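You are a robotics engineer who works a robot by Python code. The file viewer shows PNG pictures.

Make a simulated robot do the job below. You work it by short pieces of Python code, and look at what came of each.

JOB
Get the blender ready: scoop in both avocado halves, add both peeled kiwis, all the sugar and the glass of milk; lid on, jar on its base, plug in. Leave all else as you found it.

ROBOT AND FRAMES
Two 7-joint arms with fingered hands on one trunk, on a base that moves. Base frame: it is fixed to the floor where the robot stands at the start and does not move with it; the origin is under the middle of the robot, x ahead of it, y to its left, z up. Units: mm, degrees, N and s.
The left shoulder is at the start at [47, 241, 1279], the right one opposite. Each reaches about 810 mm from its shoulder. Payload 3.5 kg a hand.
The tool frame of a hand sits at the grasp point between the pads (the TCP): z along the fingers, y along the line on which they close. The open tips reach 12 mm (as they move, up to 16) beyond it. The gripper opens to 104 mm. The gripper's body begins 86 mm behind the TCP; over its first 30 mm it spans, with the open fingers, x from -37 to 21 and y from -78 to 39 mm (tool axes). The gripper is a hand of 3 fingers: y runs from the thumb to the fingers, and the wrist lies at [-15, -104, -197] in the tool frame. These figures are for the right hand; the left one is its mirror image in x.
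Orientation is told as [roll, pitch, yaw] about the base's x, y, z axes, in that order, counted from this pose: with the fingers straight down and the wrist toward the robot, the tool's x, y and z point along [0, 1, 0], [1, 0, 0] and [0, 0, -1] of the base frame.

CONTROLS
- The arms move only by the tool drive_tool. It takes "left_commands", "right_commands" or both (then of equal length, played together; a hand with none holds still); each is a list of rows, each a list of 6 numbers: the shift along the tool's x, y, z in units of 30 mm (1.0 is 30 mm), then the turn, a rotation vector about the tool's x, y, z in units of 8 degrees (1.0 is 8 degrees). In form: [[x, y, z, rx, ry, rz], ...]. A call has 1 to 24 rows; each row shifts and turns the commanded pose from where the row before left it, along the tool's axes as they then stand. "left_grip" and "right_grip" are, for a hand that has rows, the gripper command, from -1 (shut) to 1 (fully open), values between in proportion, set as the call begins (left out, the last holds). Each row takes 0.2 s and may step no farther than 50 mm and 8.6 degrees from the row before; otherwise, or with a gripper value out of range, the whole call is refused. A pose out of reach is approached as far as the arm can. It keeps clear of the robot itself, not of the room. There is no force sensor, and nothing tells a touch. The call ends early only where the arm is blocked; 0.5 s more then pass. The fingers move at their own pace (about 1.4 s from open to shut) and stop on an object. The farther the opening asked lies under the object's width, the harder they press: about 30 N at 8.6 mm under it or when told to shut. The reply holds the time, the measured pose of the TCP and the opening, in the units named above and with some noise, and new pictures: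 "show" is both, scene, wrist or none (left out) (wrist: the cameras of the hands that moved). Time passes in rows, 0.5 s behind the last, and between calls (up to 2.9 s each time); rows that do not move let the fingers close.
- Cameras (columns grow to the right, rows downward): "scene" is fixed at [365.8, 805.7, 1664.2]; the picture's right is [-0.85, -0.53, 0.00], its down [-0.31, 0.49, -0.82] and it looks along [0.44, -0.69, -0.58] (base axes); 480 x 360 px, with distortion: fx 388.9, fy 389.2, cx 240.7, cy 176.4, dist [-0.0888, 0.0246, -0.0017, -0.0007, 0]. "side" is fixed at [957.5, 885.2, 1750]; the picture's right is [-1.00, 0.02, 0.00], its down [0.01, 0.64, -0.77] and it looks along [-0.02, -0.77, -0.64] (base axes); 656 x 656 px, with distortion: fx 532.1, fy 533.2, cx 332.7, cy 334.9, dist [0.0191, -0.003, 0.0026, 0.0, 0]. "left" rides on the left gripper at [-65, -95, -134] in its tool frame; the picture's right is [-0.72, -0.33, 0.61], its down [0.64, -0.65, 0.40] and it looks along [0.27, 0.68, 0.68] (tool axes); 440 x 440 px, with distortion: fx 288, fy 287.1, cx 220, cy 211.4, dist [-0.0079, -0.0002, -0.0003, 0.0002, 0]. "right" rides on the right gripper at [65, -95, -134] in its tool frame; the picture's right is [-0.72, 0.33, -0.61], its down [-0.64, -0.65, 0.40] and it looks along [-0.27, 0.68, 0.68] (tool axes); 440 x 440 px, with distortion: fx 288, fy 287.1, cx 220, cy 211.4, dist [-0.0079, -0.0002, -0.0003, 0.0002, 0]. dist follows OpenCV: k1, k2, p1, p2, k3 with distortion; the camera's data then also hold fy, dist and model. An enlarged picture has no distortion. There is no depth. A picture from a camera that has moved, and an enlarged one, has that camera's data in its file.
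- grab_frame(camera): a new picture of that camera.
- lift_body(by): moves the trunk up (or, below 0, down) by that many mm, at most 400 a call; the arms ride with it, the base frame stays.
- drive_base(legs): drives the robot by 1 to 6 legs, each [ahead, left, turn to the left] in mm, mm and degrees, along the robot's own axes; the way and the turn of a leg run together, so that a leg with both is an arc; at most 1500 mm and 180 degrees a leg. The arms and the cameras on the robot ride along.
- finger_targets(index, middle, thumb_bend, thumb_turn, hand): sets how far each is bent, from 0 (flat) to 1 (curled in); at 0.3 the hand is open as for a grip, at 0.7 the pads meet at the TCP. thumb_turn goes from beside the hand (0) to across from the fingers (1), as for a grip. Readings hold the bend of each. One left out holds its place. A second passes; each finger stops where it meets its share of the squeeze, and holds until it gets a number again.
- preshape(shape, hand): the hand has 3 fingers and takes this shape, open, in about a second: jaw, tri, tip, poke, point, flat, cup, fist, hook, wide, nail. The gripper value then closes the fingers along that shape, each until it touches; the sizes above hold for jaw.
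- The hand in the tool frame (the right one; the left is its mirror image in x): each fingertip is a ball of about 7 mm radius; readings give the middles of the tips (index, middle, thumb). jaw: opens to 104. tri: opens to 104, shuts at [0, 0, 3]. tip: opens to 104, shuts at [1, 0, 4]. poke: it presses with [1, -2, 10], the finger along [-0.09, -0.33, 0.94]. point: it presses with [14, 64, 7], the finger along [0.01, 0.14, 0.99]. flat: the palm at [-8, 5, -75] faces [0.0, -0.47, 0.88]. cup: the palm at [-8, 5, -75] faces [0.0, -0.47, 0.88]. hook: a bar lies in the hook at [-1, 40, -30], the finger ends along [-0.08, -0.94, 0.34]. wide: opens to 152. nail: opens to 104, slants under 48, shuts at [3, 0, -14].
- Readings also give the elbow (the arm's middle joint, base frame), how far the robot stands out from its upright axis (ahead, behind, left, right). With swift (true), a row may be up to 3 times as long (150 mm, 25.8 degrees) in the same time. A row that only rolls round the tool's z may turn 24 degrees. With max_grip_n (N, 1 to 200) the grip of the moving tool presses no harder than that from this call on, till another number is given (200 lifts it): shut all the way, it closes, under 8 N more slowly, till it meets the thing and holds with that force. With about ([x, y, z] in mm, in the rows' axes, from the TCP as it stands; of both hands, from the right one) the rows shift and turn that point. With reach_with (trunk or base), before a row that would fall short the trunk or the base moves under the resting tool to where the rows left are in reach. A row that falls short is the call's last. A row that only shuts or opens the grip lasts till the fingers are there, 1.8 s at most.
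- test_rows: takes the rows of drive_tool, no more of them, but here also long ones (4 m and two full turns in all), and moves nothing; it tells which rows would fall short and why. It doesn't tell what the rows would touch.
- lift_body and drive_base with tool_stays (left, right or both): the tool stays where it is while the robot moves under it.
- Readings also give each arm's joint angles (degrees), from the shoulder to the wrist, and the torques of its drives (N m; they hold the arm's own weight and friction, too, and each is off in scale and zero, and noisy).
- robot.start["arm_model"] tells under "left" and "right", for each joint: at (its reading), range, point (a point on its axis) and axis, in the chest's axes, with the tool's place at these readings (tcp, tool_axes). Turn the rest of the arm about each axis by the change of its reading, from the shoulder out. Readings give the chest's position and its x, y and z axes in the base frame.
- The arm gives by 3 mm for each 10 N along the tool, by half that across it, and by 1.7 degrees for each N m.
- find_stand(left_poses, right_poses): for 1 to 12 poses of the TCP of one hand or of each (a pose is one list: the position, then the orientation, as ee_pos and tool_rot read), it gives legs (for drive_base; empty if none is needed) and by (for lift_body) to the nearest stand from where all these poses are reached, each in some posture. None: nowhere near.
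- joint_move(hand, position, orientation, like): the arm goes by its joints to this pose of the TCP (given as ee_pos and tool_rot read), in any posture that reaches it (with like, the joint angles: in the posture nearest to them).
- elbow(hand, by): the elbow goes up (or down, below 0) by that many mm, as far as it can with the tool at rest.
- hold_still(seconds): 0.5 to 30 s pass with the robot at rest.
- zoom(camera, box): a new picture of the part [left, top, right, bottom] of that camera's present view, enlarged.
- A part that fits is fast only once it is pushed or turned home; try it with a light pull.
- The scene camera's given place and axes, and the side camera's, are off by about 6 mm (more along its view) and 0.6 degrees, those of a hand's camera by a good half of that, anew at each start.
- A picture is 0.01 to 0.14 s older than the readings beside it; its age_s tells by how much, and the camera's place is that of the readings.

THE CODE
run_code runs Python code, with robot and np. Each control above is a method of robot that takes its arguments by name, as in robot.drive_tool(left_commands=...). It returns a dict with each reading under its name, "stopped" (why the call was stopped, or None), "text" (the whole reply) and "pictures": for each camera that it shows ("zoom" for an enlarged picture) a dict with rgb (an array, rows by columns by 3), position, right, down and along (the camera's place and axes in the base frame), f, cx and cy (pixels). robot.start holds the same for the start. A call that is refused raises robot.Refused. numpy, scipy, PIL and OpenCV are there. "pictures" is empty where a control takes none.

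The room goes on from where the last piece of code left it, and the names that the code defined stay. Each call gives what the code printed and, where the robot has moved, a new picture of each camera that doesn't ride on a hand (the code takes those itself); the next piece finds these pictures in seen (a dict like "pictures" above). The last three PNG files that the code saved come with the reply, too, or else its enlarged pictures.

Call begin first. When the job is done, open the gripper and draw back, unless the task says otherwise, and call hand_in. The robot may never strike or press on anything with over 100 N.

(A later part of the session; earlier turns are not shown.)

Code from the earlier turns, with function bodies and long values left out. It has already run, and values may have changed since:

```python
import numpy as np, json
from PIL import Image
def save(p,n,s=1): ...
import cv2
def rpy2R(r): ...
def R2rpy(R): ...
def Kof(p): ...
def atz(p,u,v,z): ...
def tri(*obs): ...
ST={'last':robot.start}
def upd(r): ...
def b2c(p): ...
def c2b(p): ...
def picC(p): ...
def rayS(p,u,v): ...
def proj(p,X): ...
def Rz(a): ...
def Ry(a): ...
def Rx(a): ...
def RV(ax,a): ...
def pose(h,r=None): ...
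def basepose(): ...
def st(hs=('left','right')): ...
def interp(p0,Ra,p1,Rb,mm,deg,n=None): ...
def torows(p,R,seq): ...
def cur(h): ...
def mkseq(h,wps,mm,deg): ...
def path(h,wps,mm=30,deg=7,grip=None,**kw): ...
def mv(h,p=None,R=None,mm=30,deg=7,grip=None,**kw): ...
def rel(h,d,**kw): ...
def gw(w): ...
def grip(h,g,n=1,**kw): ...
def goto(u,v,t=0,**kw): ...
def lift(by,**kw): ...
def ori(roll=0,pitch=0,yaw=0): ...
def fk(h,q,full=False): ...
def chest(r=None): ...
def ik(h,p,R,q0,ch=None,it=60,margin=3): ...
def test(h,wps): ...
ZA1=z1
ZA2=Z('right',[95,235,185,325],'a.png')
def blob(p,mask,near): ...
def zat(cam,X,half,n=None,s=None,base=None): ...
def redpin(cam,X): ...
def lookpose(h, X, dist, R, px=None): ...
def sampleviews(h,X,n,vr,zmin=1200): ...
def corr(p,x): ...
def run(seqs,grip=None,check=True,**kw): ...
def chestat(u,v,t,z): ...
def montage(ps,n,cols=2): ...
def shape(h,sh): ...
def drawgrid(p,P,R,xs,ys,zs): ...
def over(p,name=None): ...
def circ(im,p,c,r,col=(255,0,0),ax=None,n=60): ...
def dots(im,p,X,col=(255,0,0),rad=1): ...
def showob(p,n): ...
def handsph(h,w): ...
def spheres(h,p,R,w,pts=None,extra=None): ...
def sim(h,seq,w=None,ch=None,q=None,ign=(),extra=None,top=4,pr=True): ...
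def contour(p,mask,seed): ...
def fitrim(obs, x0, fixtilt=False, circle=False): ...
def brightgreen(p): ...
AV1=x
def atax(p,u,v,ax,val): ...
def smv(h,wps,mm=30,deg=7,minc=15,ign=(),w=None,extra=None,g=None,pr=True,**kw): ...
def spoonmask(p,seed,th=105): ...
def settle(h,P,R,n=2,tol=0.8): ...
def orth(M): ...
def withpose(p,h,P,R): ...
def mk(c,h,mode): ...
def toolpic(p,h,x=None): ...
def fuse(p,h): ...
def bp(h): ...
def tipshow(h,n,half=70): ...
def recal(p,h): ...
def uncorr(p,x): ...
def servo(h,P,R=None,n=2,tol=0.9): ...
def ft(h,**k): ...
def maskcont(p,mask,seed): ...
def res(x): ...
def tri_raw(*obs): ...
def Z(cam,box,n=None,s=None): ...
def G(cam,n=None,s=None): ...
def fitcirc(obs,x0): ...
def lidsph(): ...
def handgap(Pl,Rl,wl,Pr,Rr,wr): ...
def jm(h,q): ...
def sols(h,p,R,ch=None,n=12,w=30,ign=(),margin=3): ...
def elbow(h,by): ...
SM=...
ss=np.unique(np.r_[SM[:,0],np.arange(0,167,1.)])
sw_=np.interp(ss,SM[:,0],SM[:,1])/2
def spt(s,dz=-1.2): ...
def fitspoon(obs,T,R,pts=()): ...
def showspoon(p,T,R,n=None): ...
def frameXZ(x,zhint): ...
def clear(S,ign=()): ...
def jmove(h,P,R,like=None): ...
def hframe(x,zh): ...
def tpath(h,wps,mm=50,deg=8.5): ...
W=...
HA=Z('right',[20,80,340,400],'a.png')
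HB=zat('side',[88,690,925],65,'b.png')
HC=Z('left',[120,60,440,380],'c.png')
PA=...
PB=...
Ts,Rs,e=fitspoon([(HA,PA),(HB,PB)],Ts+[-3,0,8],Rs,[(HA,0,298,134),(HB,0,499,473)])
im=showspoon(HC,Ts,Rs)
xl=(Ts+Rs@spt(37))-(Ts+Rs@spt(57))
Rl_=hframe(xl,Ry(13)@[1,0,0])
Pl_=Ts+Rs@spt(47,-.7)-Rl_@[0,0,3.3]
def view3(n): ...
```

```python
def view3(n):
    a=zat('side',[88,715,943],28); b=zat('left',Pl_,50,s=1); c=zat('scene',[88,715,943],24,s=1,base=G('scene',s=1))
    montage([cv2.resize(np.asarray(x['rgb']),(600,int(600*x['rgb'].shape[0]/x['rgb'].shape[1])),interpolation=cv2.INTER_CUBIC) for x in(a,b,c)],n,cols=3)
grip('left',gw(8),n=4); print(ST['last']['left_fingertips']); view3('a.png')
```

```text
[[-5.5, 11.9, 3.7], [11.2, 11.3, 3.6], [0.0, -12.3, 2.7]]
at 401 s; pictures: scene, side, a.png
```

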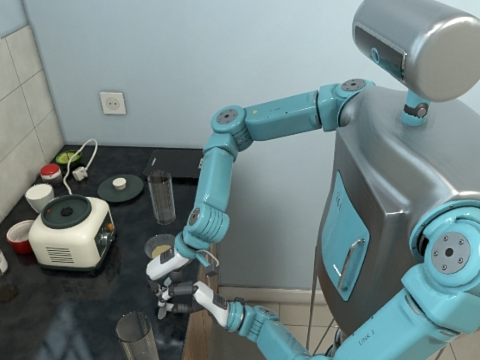

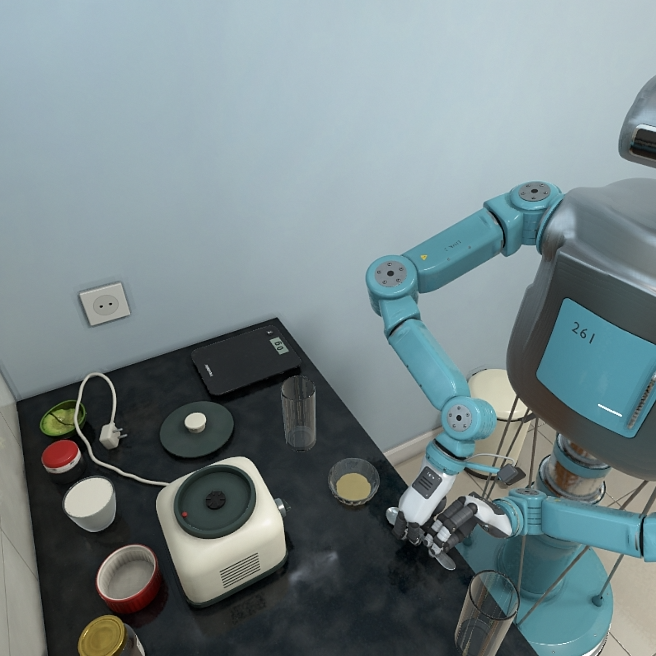

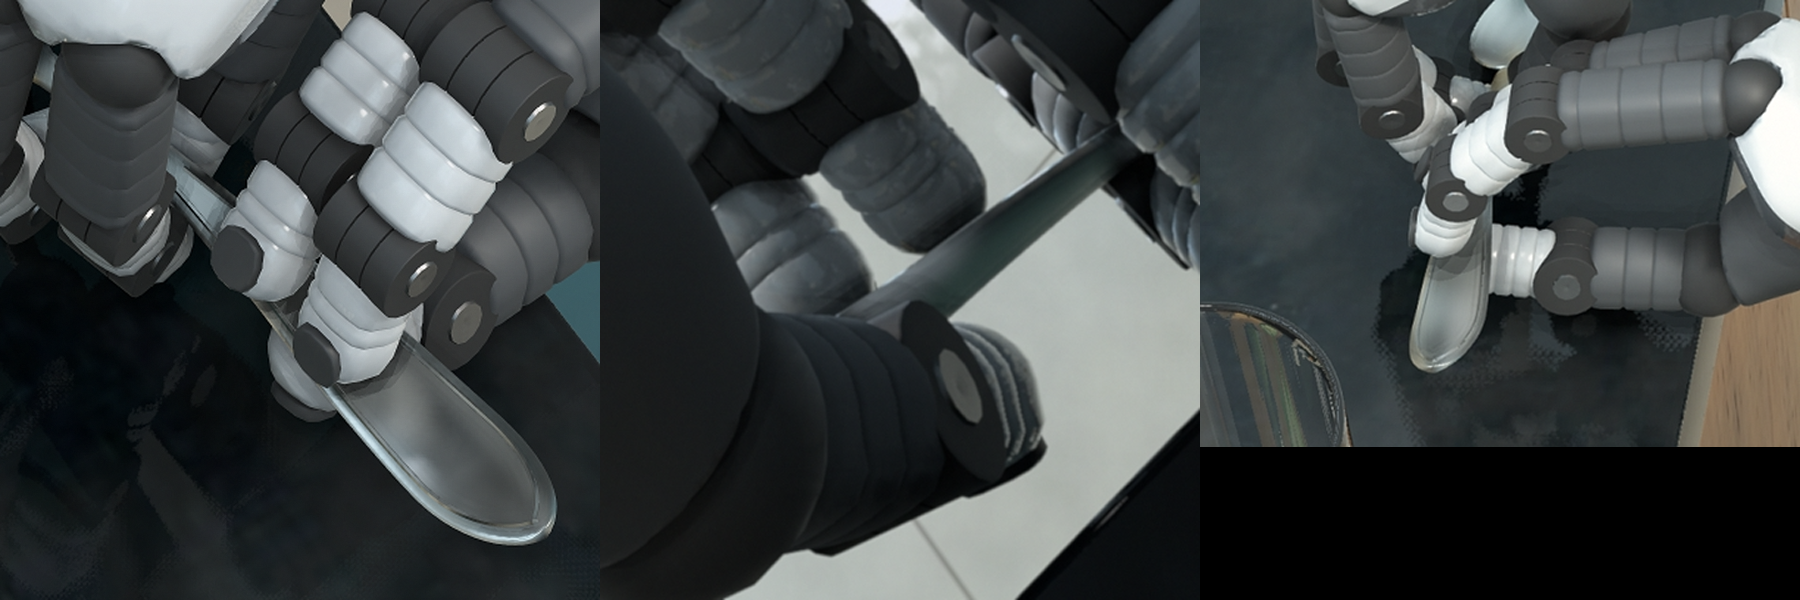

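```python
rel('left',[0,0,2]); grip('left',-1,n=6,max_grip_n=15); print(ST['last']['left_gripper_width'],ST['last']['left_fingertips']); view3('a.png')
```

```text
1.9 [[-6.3, 5.3, 3.3], [9.3, 5.4, 2.9], [0.0, -6.2, 1.3]]
at 403 s; pictures: scene, side, a.png
```

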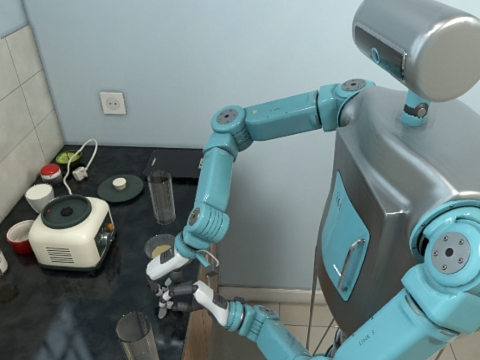

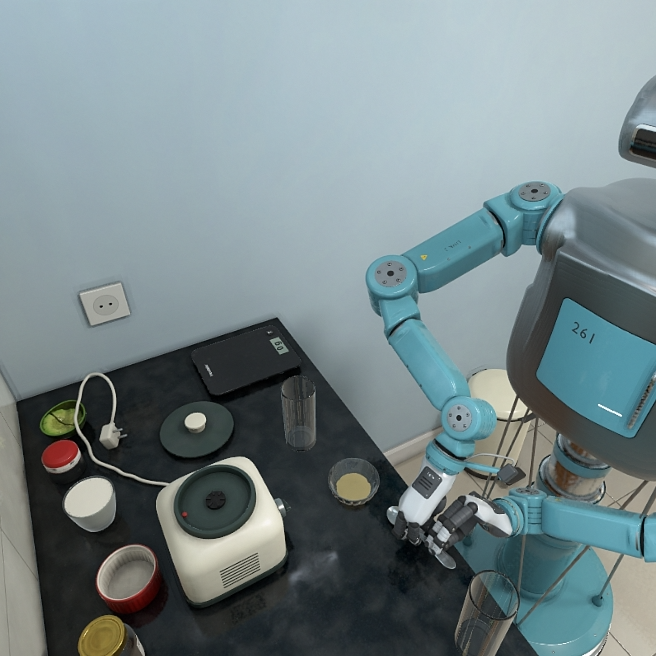

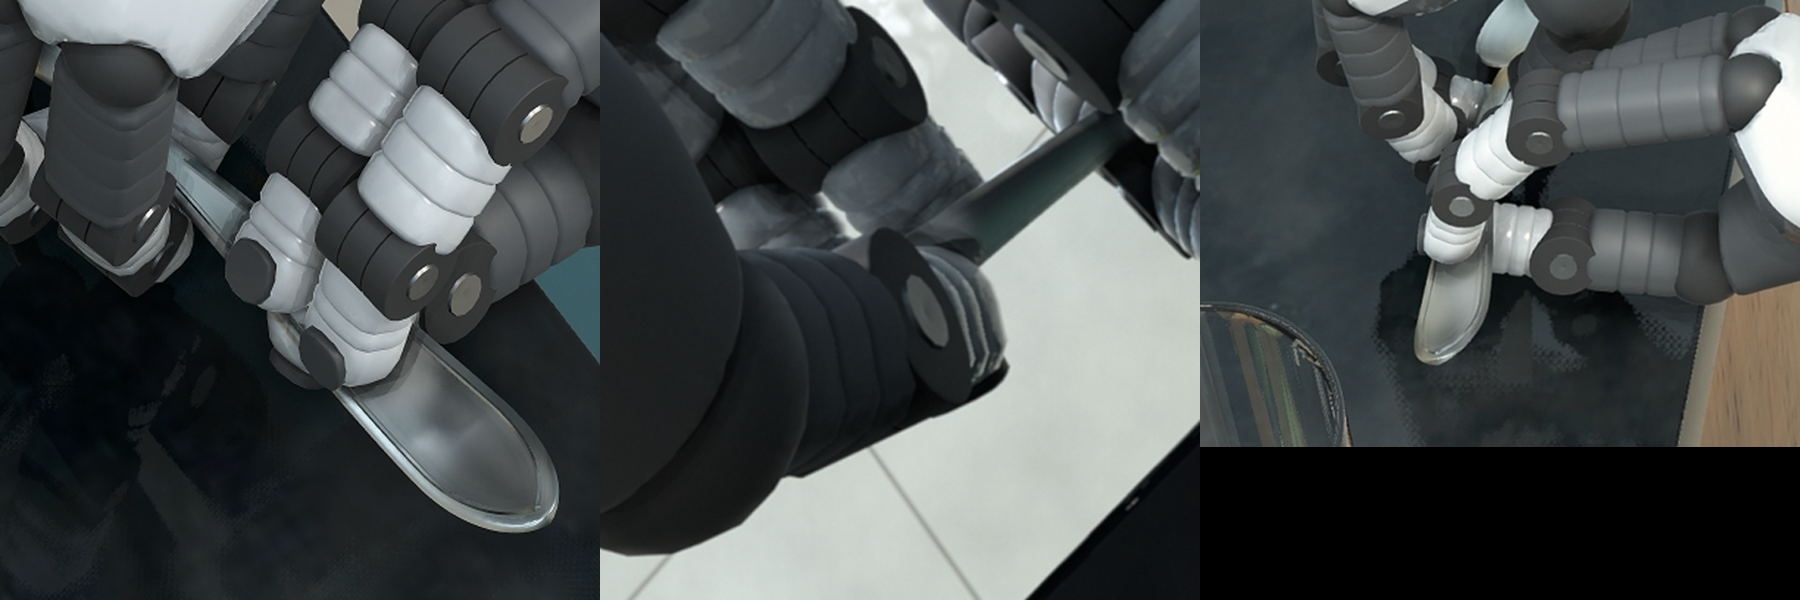

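```python
def small(p,w=500): a=np.asarray(p['rgb'] if isinstance(p,dict) else p); return cv2.resize(a,(w,int(w*a.shape[0]/a.shape[1])),interpolation=cv2.INTER_AREA if a.shape[1]>w else cv2.INTER_CUBIC)
ps=[zat('side',[88,700,935],50)]
upd(robot.hold_still(seconds=5)); print(ST['last']['left_gripper_width'],ST['last']['left_fingertips']); ps.append(zat('side',[88,700,935],50))
grip('left',-1,n=6,max_grip_n=200); print(ST['last']['left_gripper_width'],ST['last']['left_fingertips']); ps.append(zat('side',[88,700,935],50))
upd(robot.hold_still(seconds=5)); print(ST['last']['left_gripper_width'],ST['last']['left_fingertips']); ps.append(zat('side',[88,700,935],50))
montage([small(p) for p in ps],'a.png')
```

```text
1.9 [[-6.3, 5.3, 3.3], [9.3, 5.4, 2.9], [0.0, -6.2, 1.3]]
0.0 [[-6.2, 4.6, 2.8], [11.0, 4.5, 2.4], [-0.9, -5.7, 2.2]]
0.0 [[-6.2, 4.6, 2.8], [11.0, 4.5, 2.4], [-0.9, -5.7, 2.2]]
at 414 s; pictures: scene, side, a.png
```

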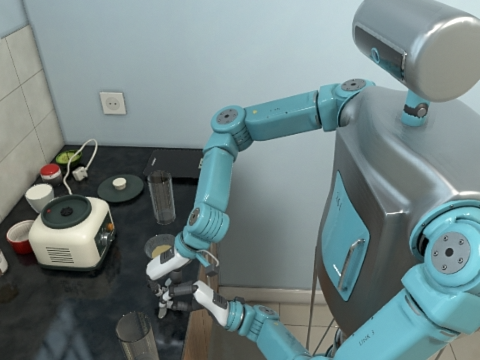

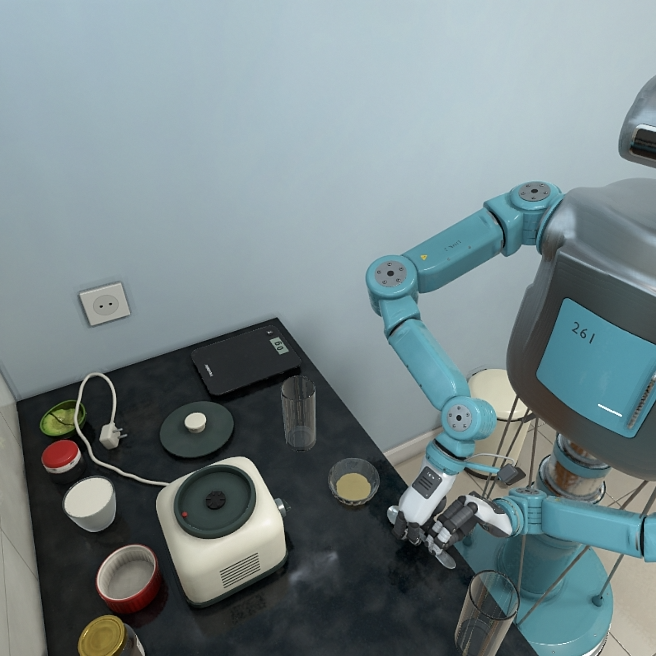

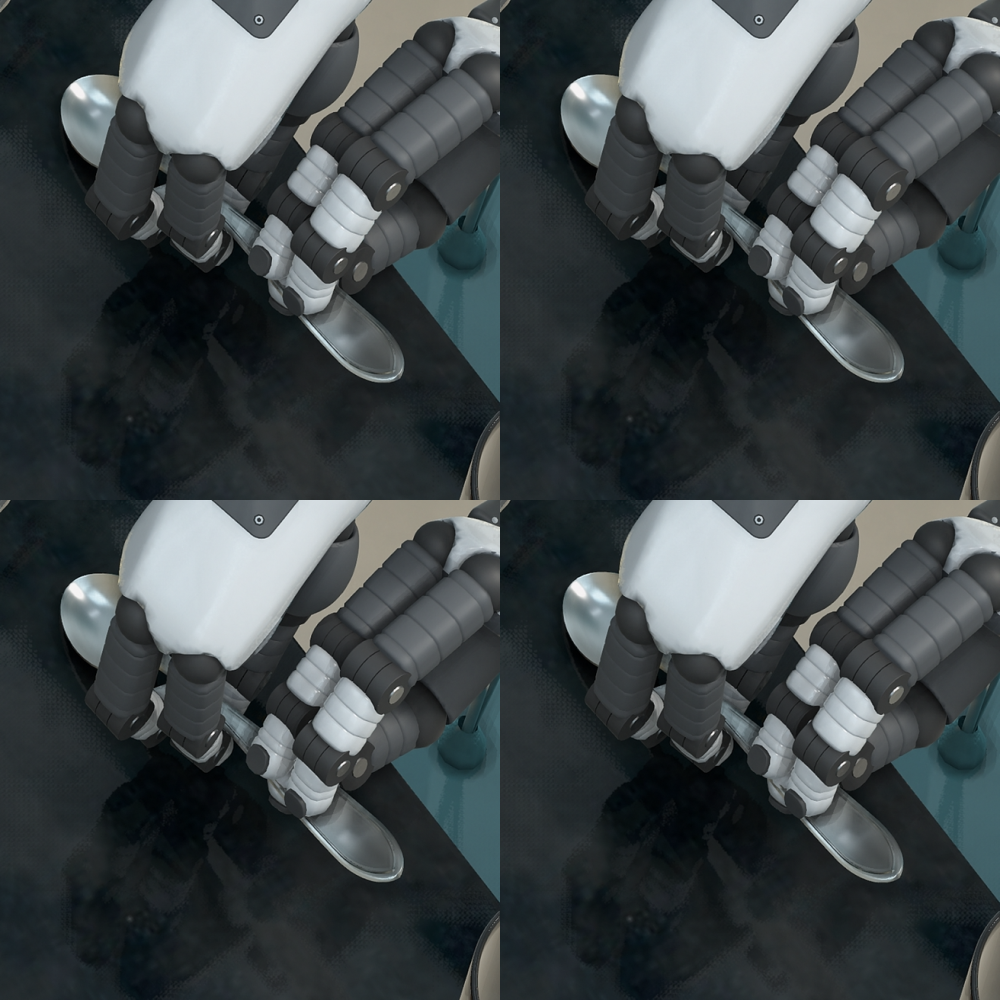

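```python
grip('right',gw(22),n=4,max_grip_n=200); rel('right',[0,-4,45],mm=8); smv('right',[([110,600,1130],ori(0,0,8))],g=gw(60))
ps=[zat('side',[88,700,935],60)]
rel('left',[10,0,25],mm=8); print(ST['last']['left_gripper_width'],ST['last']['left_fingertips'])
upd(robot.hold_still(seconds=3))
HB=zat('side',[98,690,960],65,'b.png'); HC=Z('left',[140,60,440,360],'c.png'); HA=zat('right',[98,690,960],120,'a.png'); st()
```

```text
right ikerr 0.0 q [  97.3   36.3  -87.4  109.5 -120.9   81.1 -108. ] elb [ -75.6  304.3 1308.4] [('sugar', (72, 0, 19)), ('counter', (85, 0, 9)), ('glassA', (126, 0, 0)), ('base', (149, 1, 13))]
0.0 [[-6.2, 4.6, 2.8], [11.0, 4.5, 2.4], [0.2, -5.6, 1.0]]
t 423.6 base [-410.2  675.6    4.6] chest [-387.6  675.  1293. ] trunk [-387.0, 367.0]
left [ 95.2 717.8 970.4] rpy [ 32.4 -75.2 -30.1] w 0.0 jaw q [ 35.8  11.6 -87.4  74.5 -86.9 -78.3 111.4] elb [-228.5  963.5 1035.5]
right [ 110.6  600.1 1129. ] rpy [-0.2  0.1  7.7] w 58.8 jaw q [  97.3   36.1  -87.2  109.4 -120.8   81.6 -107.9] elb [ -74.3  303.9 1309.5]
at 424 s; pictures: scene, side, b.png, c.png, a.png
```

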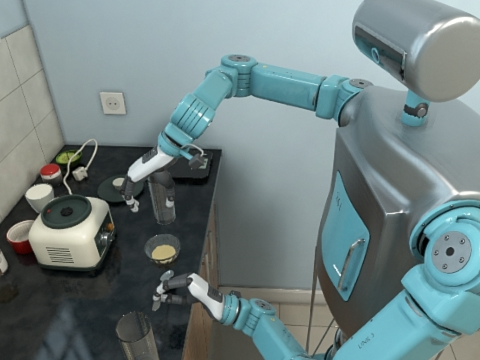

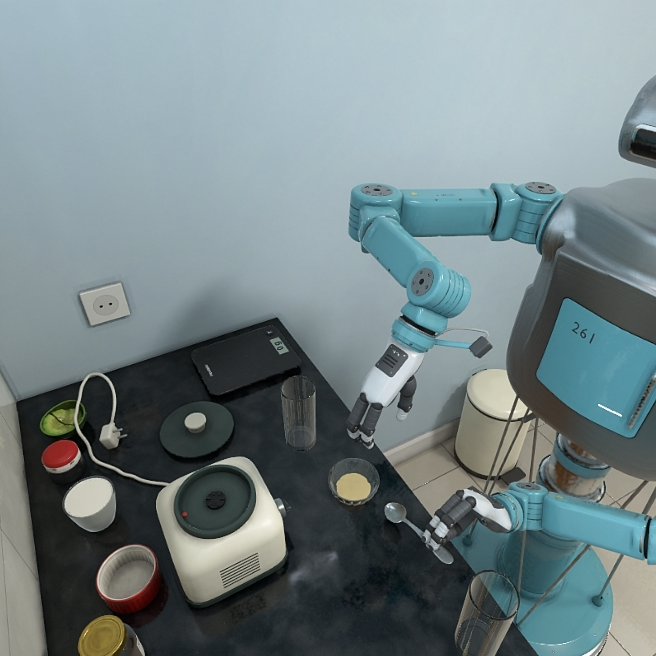

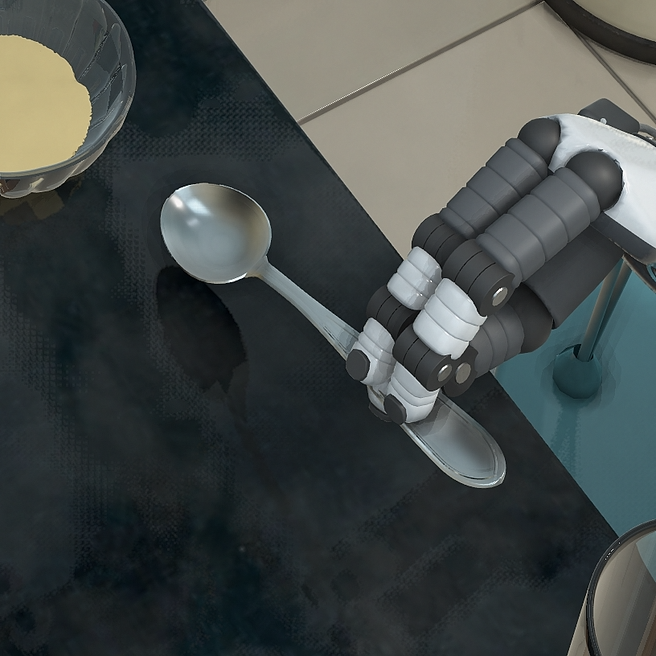

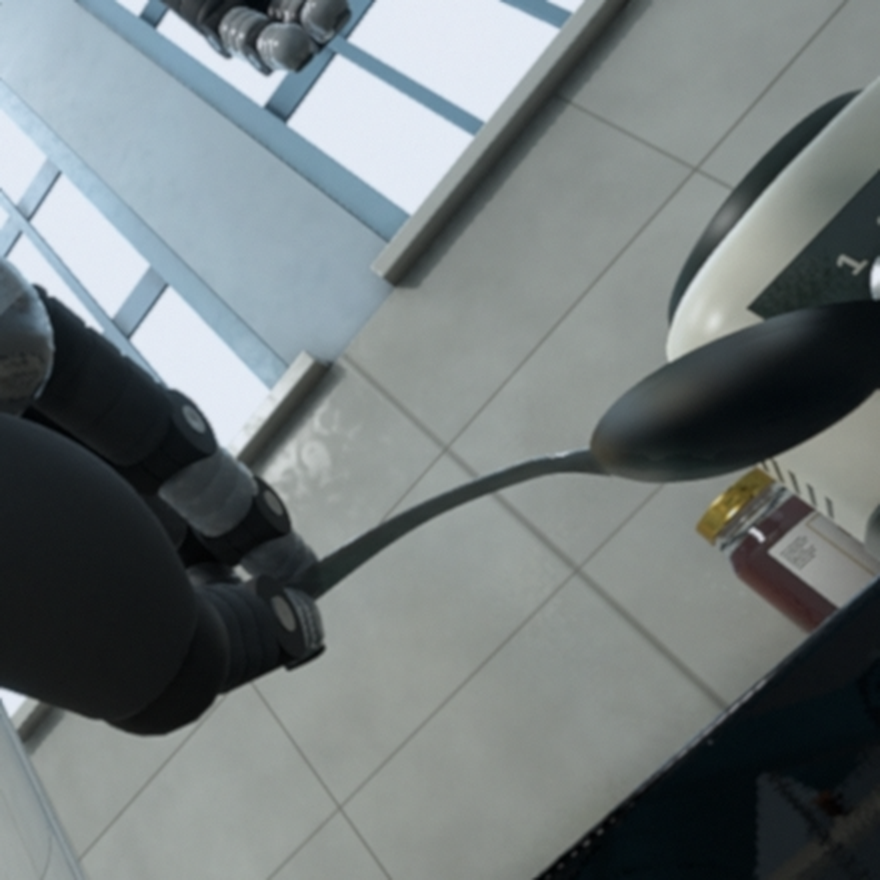

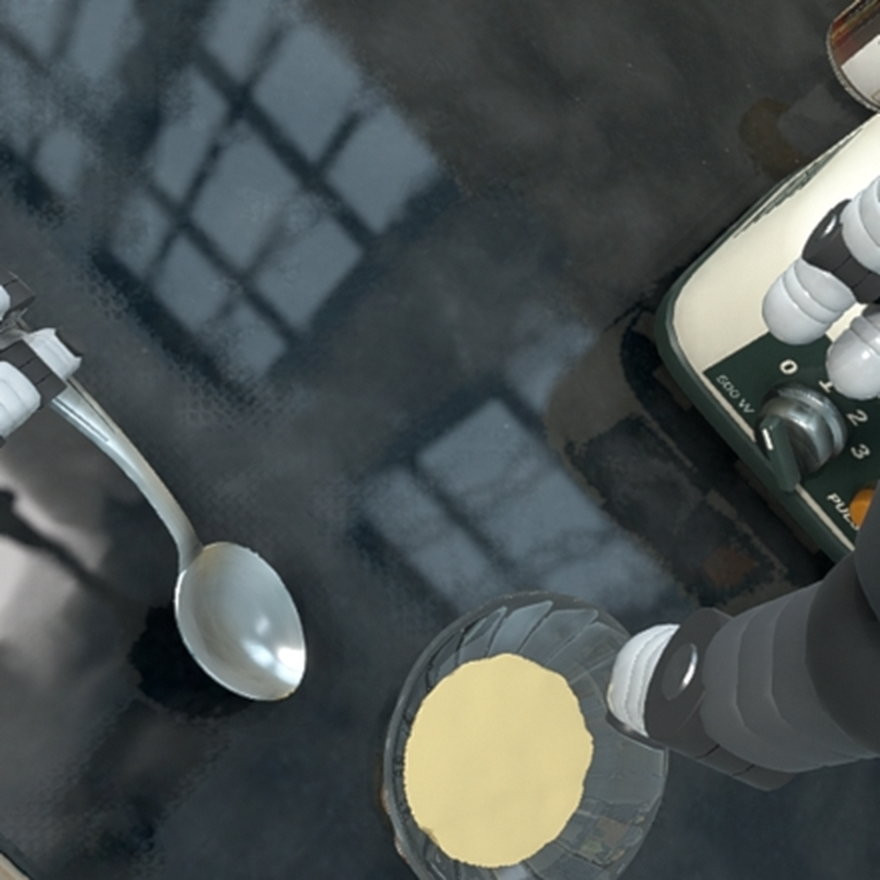

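```python
SM[14:,2]=[11.5,10,9.7,9.5,9.7,10,10,10,10,10]; sh_=np.interp(ss,SM[:,0],SM[:,2])-0.7; SOUT=np.r_[np.c_[ss,sw_,sh_],np.c_[ss,-sw_,sh_]]
PA=np.array([(52,402),(100,447),(150,497),(172,545),(75,380),(125,435),(170,497),(176,600),(185,650),(220,685),(270,700),(298,687),(305,650),(285,585),(250,552),(220,543)],float)
PB=np.array([(507,470),(495,440),(465,412),(490,488),(455,477),(420,450),(345,357),(300,311),(358,333),(310,297),(161,215),(170,250),(195,275),(230,282),(271,240),(258,207),(215,184),(178,188)],float)
Ts,Rs,e=fitspoon([(HA,PA),(HB,PB)],Ts+[10,0,25],Rs,[(HB,0,502,482)]); print(Ts,np.round(Rs,3).tolist(),e)
P,R=bp('left'); SPT=R.T@(Ts-P); SPR=R.T@Rs; print(SPT,np.round(SPR,3).tolist(),'grip pt',SPT+SPR@spt(47),'tip',SPT+SPR@spt(167.5))
montage([small(showspoon(p,Ts,Rs),600) for p in(HA,HB,HC)],'a.png',3)
print('bowl bottom',Ts+Rs@[145,0,1], 'tip',Ts+Rs@spt(167.5))
```

```text
[ 96.1 765.  981.4] [[-0.026, 0.949, 0.315], [-0.922, 0.099, -0.373], [-0.385, -0.3, 0.873]] 0.5389122472912935
[48.2  4.7  1.6] [[-0.966, 0.033, -0.258], [-0.26, -0.093, 0.961], [0.008, 0.995, 0.099]] grip pt [ 1.  -1.   2.6] tip [-115.8  -30.4    3.7]
bowl bottom [ 92.6 630.8 926.4] tip [ 94.5 607.2 924.5]
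at 424 s; pictures: a.png
```

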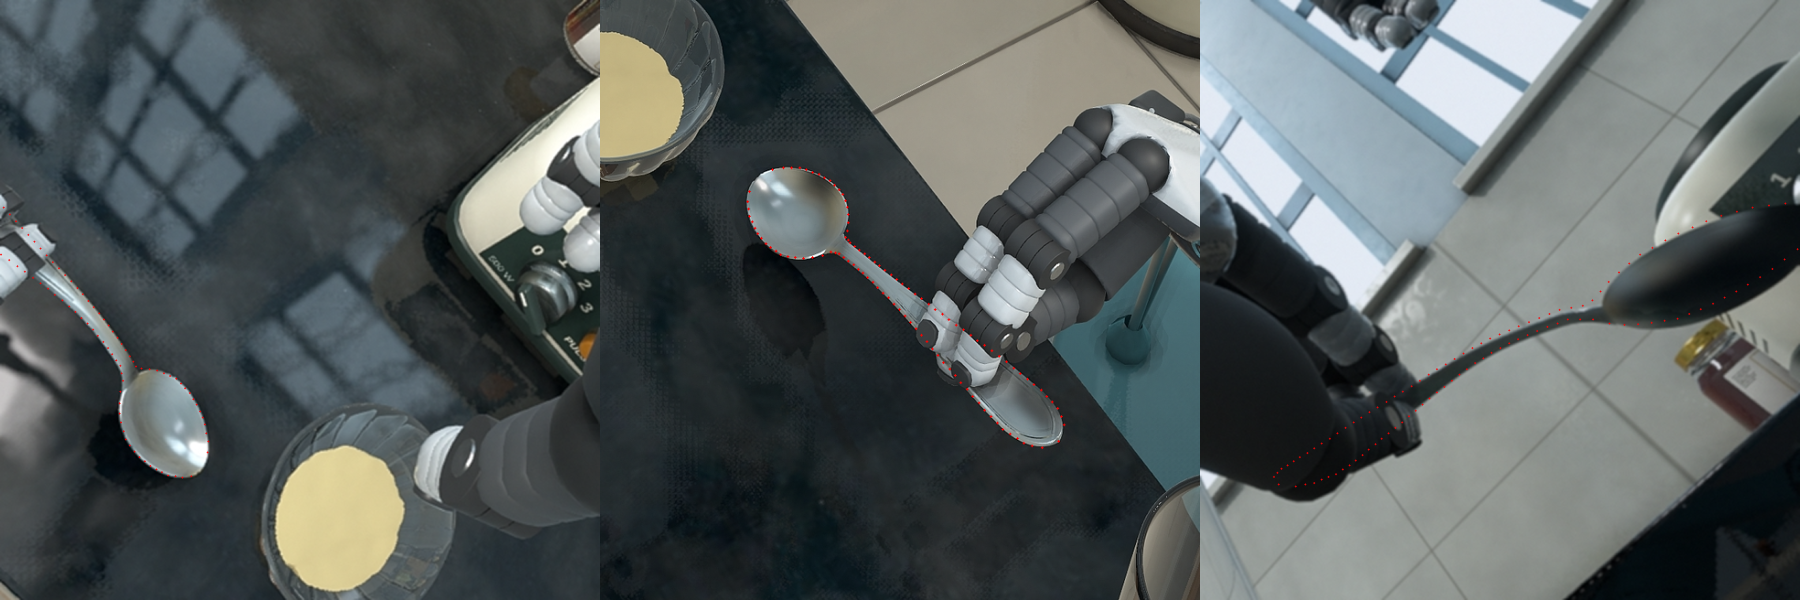

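```python
def spoonsph():
    return np.array([np.r_[SPT+SPR@spt(s_,-4 if s_>120 else -1),r] for s_,r in((5,8),(22,9),(70,5),(85,4),(100,4),(115,6),(130,14),(143,16),(157,11))])
Rpark=ori(0,-60,-10)
smv('left',[([70,715,1020],None),([40,760,1200],None)],extra=spoonsph(),minc=10) if 0 else None
smv('right',[([130,520,1250],ori(0,0,8))])
smv('left',[([80,718,1010],cur('left')[1]),([40,740,1180],ori(0,-70,0)),([60,1000,1260],Rpark)],extra=spoonsph(),minc=10); st()
def Rside(yaw,phi): return Rz(yaw)@np.array([[np.sin(np.radians(phi)),0,np.cos(np.radians(phi))],[0,-1,0],[np.cos(np.radians(phi)),0,-np.sin(np.radians(phi))]]).T
Ra=Rside(91.7,27); Pa=np.array([304.5,961,946.]); print(np.round(Ra,2).tolist())
for st_ in((-275,750,30,1300),(-275,700,40,1300),(-275,800,35,1300)):
    ch=chestat(*st_); print(st_)
    seq=interp(np.array([250,700,1200.]),ori(20,0,40),Pa+[0,-30,120],Ra,30,7)+interp(Pa+[0,-30,120],Ra,Pa,Ra,20,7)
    q0=ik('right',seq[0][0],seq[0][1],ST['last']['right_joint angles'],ch)[0]
    sim('right',seq,104,ch,q=q0,ign=('avo1',),top=5)
```

```text
right ikerr 0.0 q [ 108.4   44.9  -79.6  101.9 -105.5   86.1 -126.7] elb [-107.2  263.8 1355.2] [('glassB', (164, 0, 19)), ('base', (172, 0, 19)), ('seat', (187, 0, 18)), ('sugar', (198, 0, 19))]
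left ikerr 18.4 q [ 89.8  89.4 -91.4 136.4 -22.6 -34.  107.5] elb [-381.6 1219.3 1288.7] [('sugar', (25, 0, 49)), ('counter', (33, 0, 49)), ('glassA', (51, 0, 41)), ('base', (175, 0, 48))]
left hand would fall short: row 14 (row 14: joint 4 at its end (1 is at the shoulder); short by 27.0 mm and 1.0 degrees; another posture of the arm reaches the last pose; with reach_with the robot looks for a place from which the rows are in reach)
left fingertips at the last pose, as now bent (base frame): [[624.0, 664.0, 1263.0], [618.0, 680.0, 1264.0], [616.0, 668.0, 1255.0]]
Traceback (most recent call last):
  File "code88", line 7, in <module>
    smv('left',[([80,718,1010],cur('left')[1]),([40,740,1180],ori(0,-70,0)),([60,1000,1260],Rpark)],extra=spoonsph(),minc=10); st()
    ~~~^^^^^^^^^^^^^^^^^^^^^^^^^^^^^^^^^^^^^^^^^^^^^^^^^^^^^^^^^^^^^^^^^^^^^^^^^^^^^^^^^^^^^^^^^^^^^^^^^^^^^^^^^^^^^^^^^^^^^^
  File "code28", line 8, in smv
    return run({h:seq},{h:g},**kw)
  File "code22", line 11, in run
    if 'would fall short' in t: print(t); raise RuntimeError('would fall short')
                                          ^^^^^^^^^^^^^^^^^^^^^^^^^^^^^^^^^^^^^^
RuntimeError: would fall short
at 425 s; pictures: scene, side
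```

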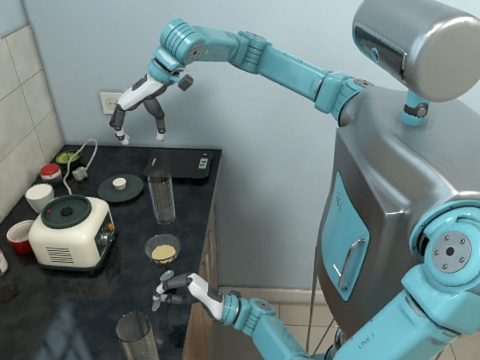

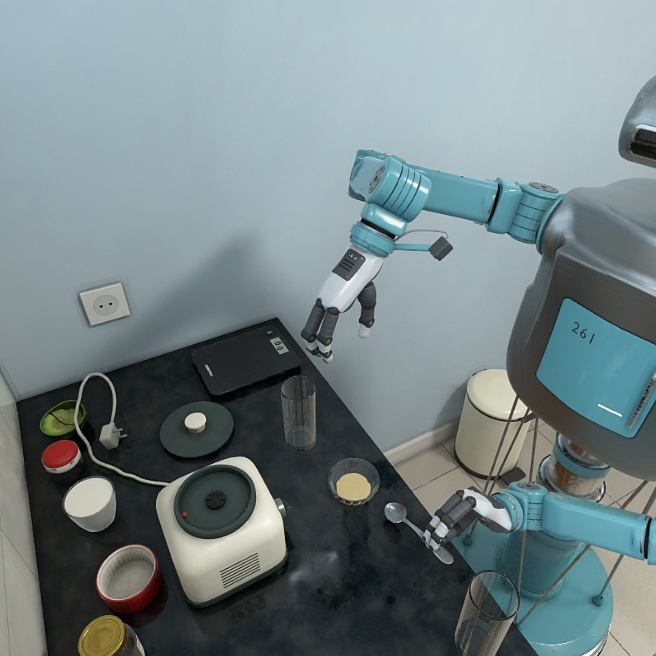

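```python
smv('left',[([80,718,1010],cur('left')[1]),([90,740,1180],ori(0,-70,0)),([150,960,1280],Rpark)],extra=spoonsph(),minc=10); st()
def Rside(yaw,phi): return Rz(yaw)@np.array([[np.sin(np.radians(phi)),0,np.cos(np.radians(phi))],[0,-1,0],[np.cos(np.radians(phi)),0,-np.sin(np.radians(phi))]]).T
Ra=Rside(91.7,27); Pa=np.array([304.5,961,946.]); print(np.round(Ra,2).tolist())
for st_ in((-275,750,30,1300),(-275,700,40,1300),(-275,800,35,1300)):
    ch=chestat(*st_); print(st_)
    seq=interp(np.array([250,700,1200.]),ori(20,0,40),Pa+[0,-30,120],Ra,30,7)+interp(Pa+[0,-30,120],Ra,Pa,Ra,20,7)
    q0=ik('right',seq[0][0],seq[0][1],ST['last']['right_joint angles'],ch)[0]
    sim('right',seq,104,ch,q=q0,ign=('avo1',),top=5)
```

```text
left ikerr 0.0 q [ 62.1  64.9 -52.8 121.2  -1.  -36.2  77.2] elb [-275.4 1190.4 1228. ] [('sugar', (25, 0, 49)), ('counter', (33, 0, 49)), ('glassA', (48, 3, 41)), ('base', (175, 0, 48))]
t 429.0 base [-410.2  675.6    4.6] chest [-387.   674.5 1293.9] trunk [-387.0, 367.0]
left [ 151.8  959.9 1281.5] rpy [ -0.1 -60.3 -10.4] w 0.0 jaw q [ 63.5  65.5 -54.7 120.7  -2.  -35.3  78.9] elb [-277.4 1188.6 1234. ]
right [ 131.1  517.9 1250. ] rpy [-0.2  0.1  7.7] w 58.8 jaw q [ 107.9   44.8  -79.2  101.7 -105.9   86.6 -126.6] elb [-103.9  264.3 1353.6]
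[[-0.01, 1.0, -0.03], [0.45, 0.03, 0.89], [0.89, 0.0, -0.45]]
(-275, 750, 30, 1300)
right ikerr 0.1 q [  23.7   17.9  -27.9   82.9 -160.9   24.4 -101.2] elb [  31.2  556.7 1033.5] [('glassB', (25, 9, 49)), ('counter', (27, 16, 19)), ('glassA', (31, 16, 38)), ('sugar', (46, 16, 46)), ('kbowl', (58, 16, 32))]
(-275, 700, 40, 1300)
right ikerr 0.3 q [  16.     3.9   -2.5   86.3 -158.7   30.9 -125.1] elb [  -3.   589.1 1010.4] [('glassB', (12, 8, 49)), ('counter', (27, 16, 19)), ('glassA', (31, 16, 38)), ('sugar', (40, 9, 49)), ('kbowl', (58, 16, 32))]
(-275, 800, 35, 1300)
right ikerr 0.2 q [  13.3   30.8  -22.9   94.3 -161.    22.8  -93.1] elb [  40.3  550.3 1041.8] [('counter', (27, 16, 19)), ('glassA', (31, 16, 38)), ('glassB', (35, 9, 49)), ('sugar', (49, 16, 46)), ('kbowl', (58, 16, 32))]
at 429 s; pictures: scene, side
```

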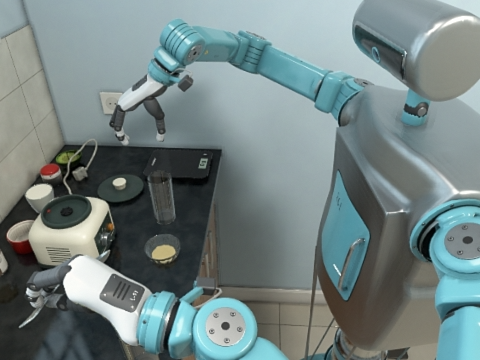

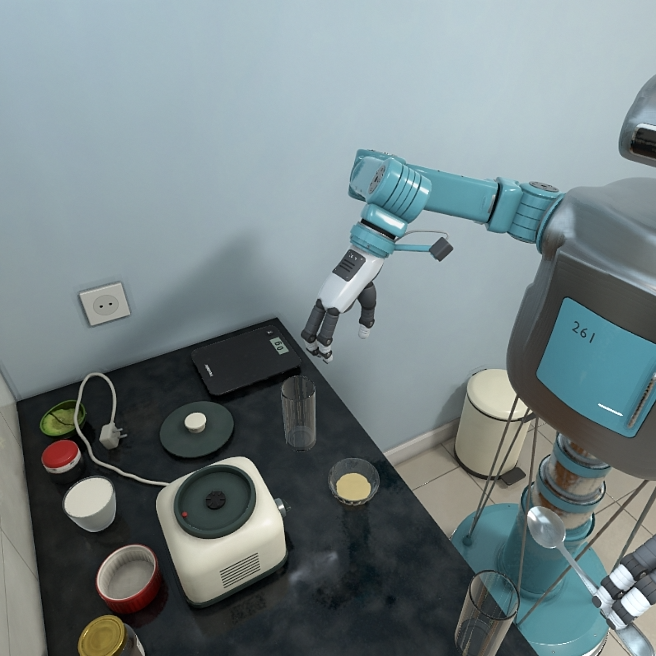

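```python
# half frame H: x=a (free end), y=-b, z=n ; spoon surface samples (underside)
bp_=[]
for s_ in np.r_[np.arange(116,167,3.),166.5,167.5]:
    w=np.interp(s_,SM[:,0],SM[:,1])/2; dep=8.8*np.sqrt(max(0,1-((s_-140)/28)**2))**1.3
    for t in(-1,-.7,-.35,0,.35,.7,1): bp_.append([s_,t*w,9.3-dep*(1-t*t)])
for s_ in np.arange(55,116,4.):
    w=np.interp(s_,SM[:,0],SM[:,1])/2
    for t in(-1,1): bp_.append([s_,t*w,np.interp(s_,SM[:,0],SM[:,2])-3])
SB=np.array(bp_); TIP=np.array([167.5,0,9.3])
CAV=np.array([42.5,37,31.])
def wall(X,egg=0.11):
    # signed distance-like to inner wall (positive = inside cavity or above rim)
    b=CAV[1]*(1+egg*np.clip(X[:,0]/CAV[0],-1,1)); n=np.minimum(X[:,2],0)
    k=np.sqrt((X[:,0]/CAV[0])**2+(X[:,1]/b)**2+(n/CAV[2])**2)+1e-9
    g=np.sqrt((X[:,0]/CAV[0]**2)**2+(X[:,1]/b**2)**2+(n/CAV[2]**2)**2)/k+1e-9
    d=(1-k)/g
    return np.where(X[:,2]>0,np.hypot(np.maximum(d,0),X[:,2]),d)
def spoonH(tip,th,az=0,roll=0):
    t=np.radians(th); X=np.array([-np.sin(t),0,-np.cos(t)]); Zs=np.array([-np.cos(t),0,np.sin(t)]); R=Rz(az)@np.array([X,np.cross(Zs,X),Zs]).T@Rx(roll)
    return np.array(tip)-R@TIP,R
def leftfrom(T,R):
    Rl=R@SPR.T; return T-Rl@SPT,Rl
for psi in(0,20,40,60,80,100,115,130,145,160):
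    m=1.2; tip=np.array([(CAV[0]-m)*np.cos(np.radians(psi)),0,-(CAV[2]-m)*np.sin(np.radians(psi))])
    ok=[th for th in range(-30,95,1) if wall((lambda T,R:T+SB@R.T)(*spoonH(tip,th))).min()>0.5]
    if not ok: print(psi,tip,'none'); continue
    out=[]
    for th in(ok[-1],):
        Pl,Rl=leftfrom(*spoonH(tip,th))
        for phi in(20,27,35,45): out.append(handgap(Pl,Rl,0,np.array([0,0,-8.]),Rside(0,phi),80)[0])
    print(psi,tip,'theta',ok[0],ok[-1],'Pl',Pl,'gap',out)
```

```text
0 [41.3  0.  -0. ] theta -30 -25 Pl [ -7.9   2.7 109.2] gap [42.3, 27.0, 11.1, -1.6]
20 [ 38.8   0.  -10.2] theta -30 -22 Pl [ -4.6   2.7 101.4] gap [45.2, 30.8, 16.1, 4.3]
40 [ 31.6   0.  -19.2] theta -30 1 Pl [ 35.3   2.7 100.6] gap [83.5, 76.6, 58.6, 36.3]
60 [ 20.7   0.  -25.8] theta -30 20 Pl [63.1  2.7 86.2] gap [88.2, 86.6, 83.9, 72.8]
80 [  7.2   0.  -29.3] theta -30 35 Pl [77.1  2.7 67.9] gap [84.1, 84.4, 83.3, 80.4]
100 [ -7.2   0.  -29.3] theta -30 50 Pl [85.6  2.7 46.4] gap [77.9, 78.1, 78.4, 77.9]
115 [-17.5   0.  -27. ] theta -30 61 Pl [88.1  2.7 29.7] gap [71.9, 72.1, 72.2, 72.5]
130 [-26.5   0.  -22.8] theta -23 73 Pl [88.5  2.7 10.7] gap [66.4, 66.5, 66.6, 66.8]
145 [-33.8   0.  -17.1] theta -14 79 Pl [84.   2.7  4.2] gap [60.0, 60.1, 60.2, 60.3]
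160 [-38.8   0.  -10.2] theta -2 83 Pl [80.3  2.7  2.9] gap [54.6, 54.6, 54.7, 54.8]
at 429 s; pictures: none, as the robot has not moved
```

```python
Ra=Rside(91.7,33)
for st_ in((-270,800,35,1300),(-270,900,35,1300),(-270,850,50,1320),(-270,750,50,1320)):
    ch=chestat(*st_); print(st_)
    for s in sorted(sols('right',Pa,Ra,ch,n=16,ign=('avo1',)),key=lambda s:-min(s[0],20)-s[1]/5)[:4]: print('  ',*s)
print(sorted((round(v[0]),k,int(v[1])) for k,v in clear(spheres('right',Pa,Ra,104),('avo1',)).items())[:4])
```

```text
(-270, 800, 35, 1300)
   42 27 [ 10.2  18.7  -9.6  97.8  24.4 -36.5  63.6] [   7.2  588.1 1016.3]
   26 27 [ 39.9  50.6 -67.3  97.9 -11.4 -30.3 145.9] [ 138.9  528.7 1133.8]
   14 27 [ 48.8  52.2 -79.7  97.8 -16.4 -31.8 157.6] [ 154.9  534.  1155.6]
   9 27 [  10.    17.8   -8.7   97.8 -155.3   36.9 -117.8] [   4.5  590.9 1014.9]
(-270, 900, 35, 1300)
   30 27 [ 15.5  61.8 -44.  104.9 -12.1 -20.1 141.9] [  95.6  549.3 1146.2]
   25 27 [  65.8   67.4 -108.6  104.9  139.4   31.3   11.1] [ 157.5  578.5 1224.4]
   26 24 [  -2.7   28.9    0.5  104.9 -137.9   33.4 -125.9] [ -12.5  608.6 1033.1]
   26 23 [  -2.7   28.2    1.1  104.9 -137.6   34.  -126.9] [ -14.3  611.1 1031.5]
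(-270, 850, 50, 1320)
   28 27 [  55.1   76.2 -106.6  108.2  135.6   43.2   18.8] [ 207.5  599.6 1251.1]
   26 27 [ 14.4  74.8 -59.  108.2 138.2  35.7   6.4] [ 181.6  571.3 1220.8]
   36 26 [-17.9  32.1   8.3 108.2  26.1 -24.4  76.2] [  25.   572.3 1072.7]
   24 22 [ -14.2   18.    18.5  108.2 -140.    33.2 -131.2] [ -19.1  616.8 1039.8]
(-270, 750, 50, 1320)
   41 27 [  7.1  46.8 -28.4 101.  -11.1 -31.4 131. ] [ 128.1  522.9 1104.4]
   33 25 [  0.5  10.2  10.  101.   22.3 -36.2  55.9] [  -5.3  600.9 1021.8]
   12 27 [  58.3   61.8 -101.5  101.   151.7   44.4    5.5] [ 221.   568.1 1217.9]
   9 27 [  84.5   53.6 -138.4  101.   151.4   52.8   25.8] [ 240.2  624.  1267.7]
[(25, 'glassA', 38), (27, 'counter', 19), (58, 'kbowl', 32), (77, 'plate', 19)]
at 429 s; pictures: none, as the robot has not moved
```

```python
lift(40)
goto(-275,830,18); st()
Rt=ori(0,0,1.7); Pt=np.array([304.5,965,952.])
smv('right',[([250,800,1230],ori(0,0,5)),([270,900,1130],ori(0,10,1.7))],g=1,w=104); st(['right'])
ZA4=zat('right',[304,960,950],75,'a.png')
obs=[(p,contour(p,brightgreen(p),proj(p,[304+33,960,954]))) for p in(ZA1,ZA2,ZA4)]
x,e=fitrim(obs,AV1); print(np.round(x,2).tolist(),e); AV1=x
```

```text
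t 433.1 base [-277.6  829.    18.1] chest [-262.6  831.9 1333.6] trunk [-428.0, 327.0]
left [ 202.9 1236.6 1321.9] rpy [ -0.2 -60.2   3.3] w 0.0 jaw q [ 42.4  51.4 -25.9 119.1  14.3 -36.9  47.3] elb [-249.8 1329.6 1193.8]
right [ 284.8  803.6 1290.1] rpy [ 0.   0.1 21.1] w 58.8 jaw q [ 101.5   42.9  -72.2   99.9 -109.3   90.  -128.9] elb [ 112.6  507.  1376.6]
right ikerr 0.0 q [  88.9   23.1  -82.7   87.1 -120.4   90.6 -101.3] elb [ 134.2  612.5 1317. ] [('glassA', (101, 7, 32)), ('avo1', (160, 7, 9)), ('kbowl', (186, 7, 9)), ('spout', (188, 7, 7))]
t 435.2 base [-277.6  829.    18.1] chest [-262.5  832.3 1333.6] trunk [-428.0, 327.0]
right [ 269.7  899.6 1130. ] rpy [-0.3  9.9  1.7] w 95.8 jaw q [  88.9   23.   -82.7   87.3 -120.6   90.8 -101.2] elb [ 135.4  613.4 1319.1]
[305.51, 958.81, 952.11, -88.14, 46.85, 40.93, 0.11, 0.7, -0.1] 0.6449434149971774
at 435 s; pictures: scene, side, a.png
```

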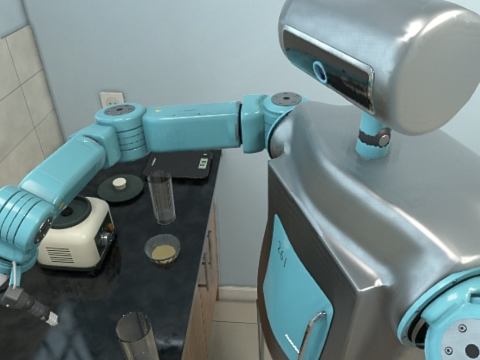

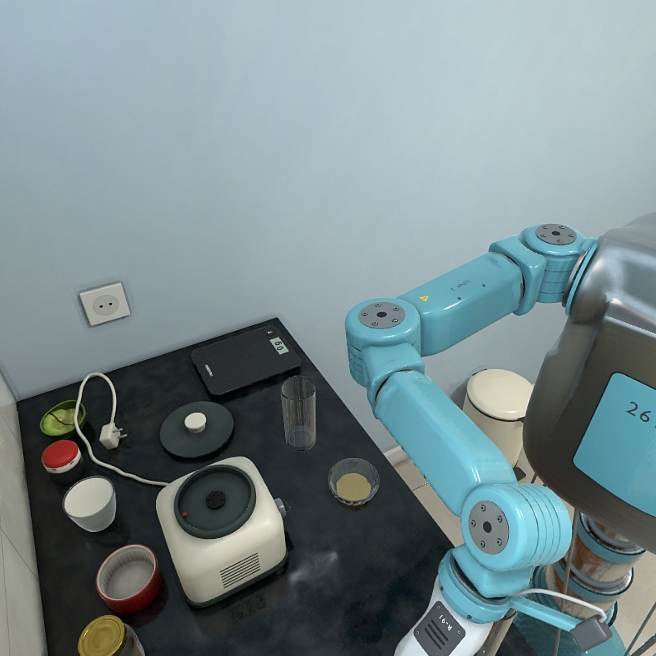

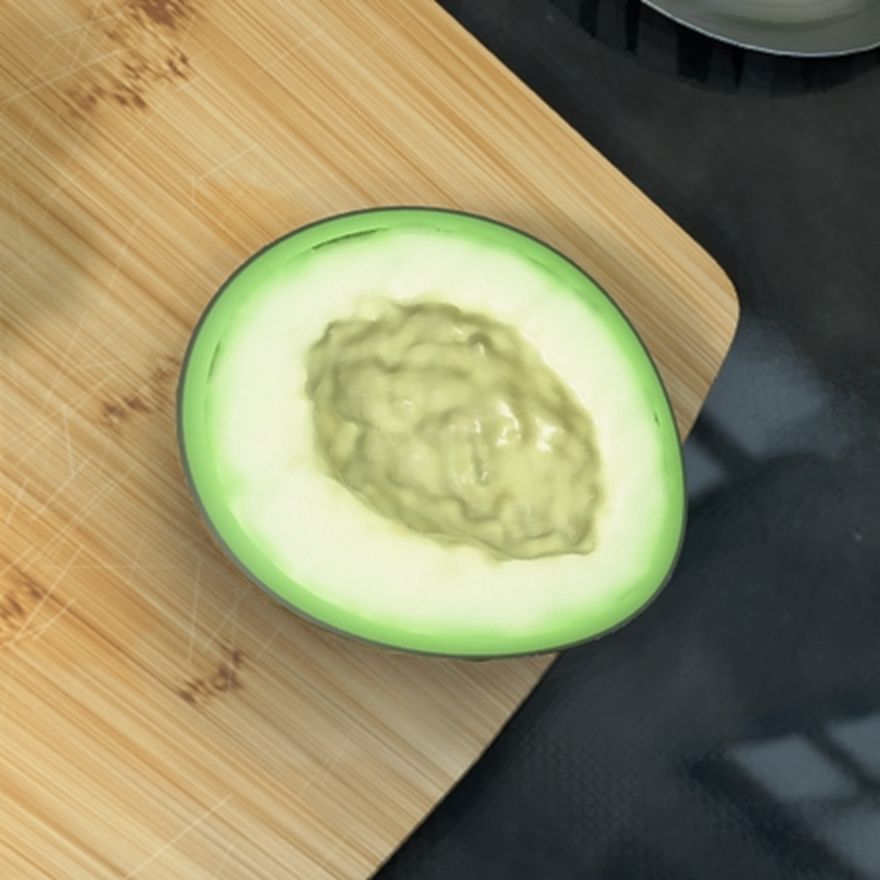

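```python
Pt=np.array([305.5,965,950.5]); Rt=ori(0,0,1.9)
smv('right',[(Pt+[0,0,90],Rt),(Pt+[0,0,30],Rt)],g=1,w=104,ign=('avo1',)); print(ST['last']['right_gripper_width']); servo('right',Pt+[0,0,30],n=1)
rel('right',[0,0,-30],mm=8); print(bp('right')[0]); p1=G('right',s=1)
grip('right',-1,n=5,max_grip_n=12); print(ST['last']['right_gripper_width'],ST['last']['right_fingertips']); A1G=bp('right'); p2=G('right',s=1)
rel('right',[0,0,20],mm=6); upd(robot.hold_still(seconds=1)); print(ST['last']['right_gripper_width'],ST['last']['right_fingertips']); p3=G('right',s=1)
montage([p1,p2,p3],'a.png',3)
```

```text
right ikerr 0.0 q [  75.8    7.5  -93.3   63.6 -140.7   70.9  -95.1] elb [ 109.9  690.2 1243. ] [('kbowl', (55, 5, 30)), ('counter', (69, 5, 9)), ('kiwis', (84, 5, 9)), ('plate', (92, 5, 9))]
95.8
at [306.1 965.1 980.5] err [0.6 0.1 0. ]
[306.9 965.2 949.7]
77.1 [[5.9, 42.1, 5.1], [-10.8, 41.8, 3.9], [0.1, -44.9, 4.4]]
72.7 [[6.0, 41.1, 3.9], [-11.1, 41.1, 3.9], [-0.2, -45.0, 4.0]]
at 445 s; pictures: scene, side, a.png
```

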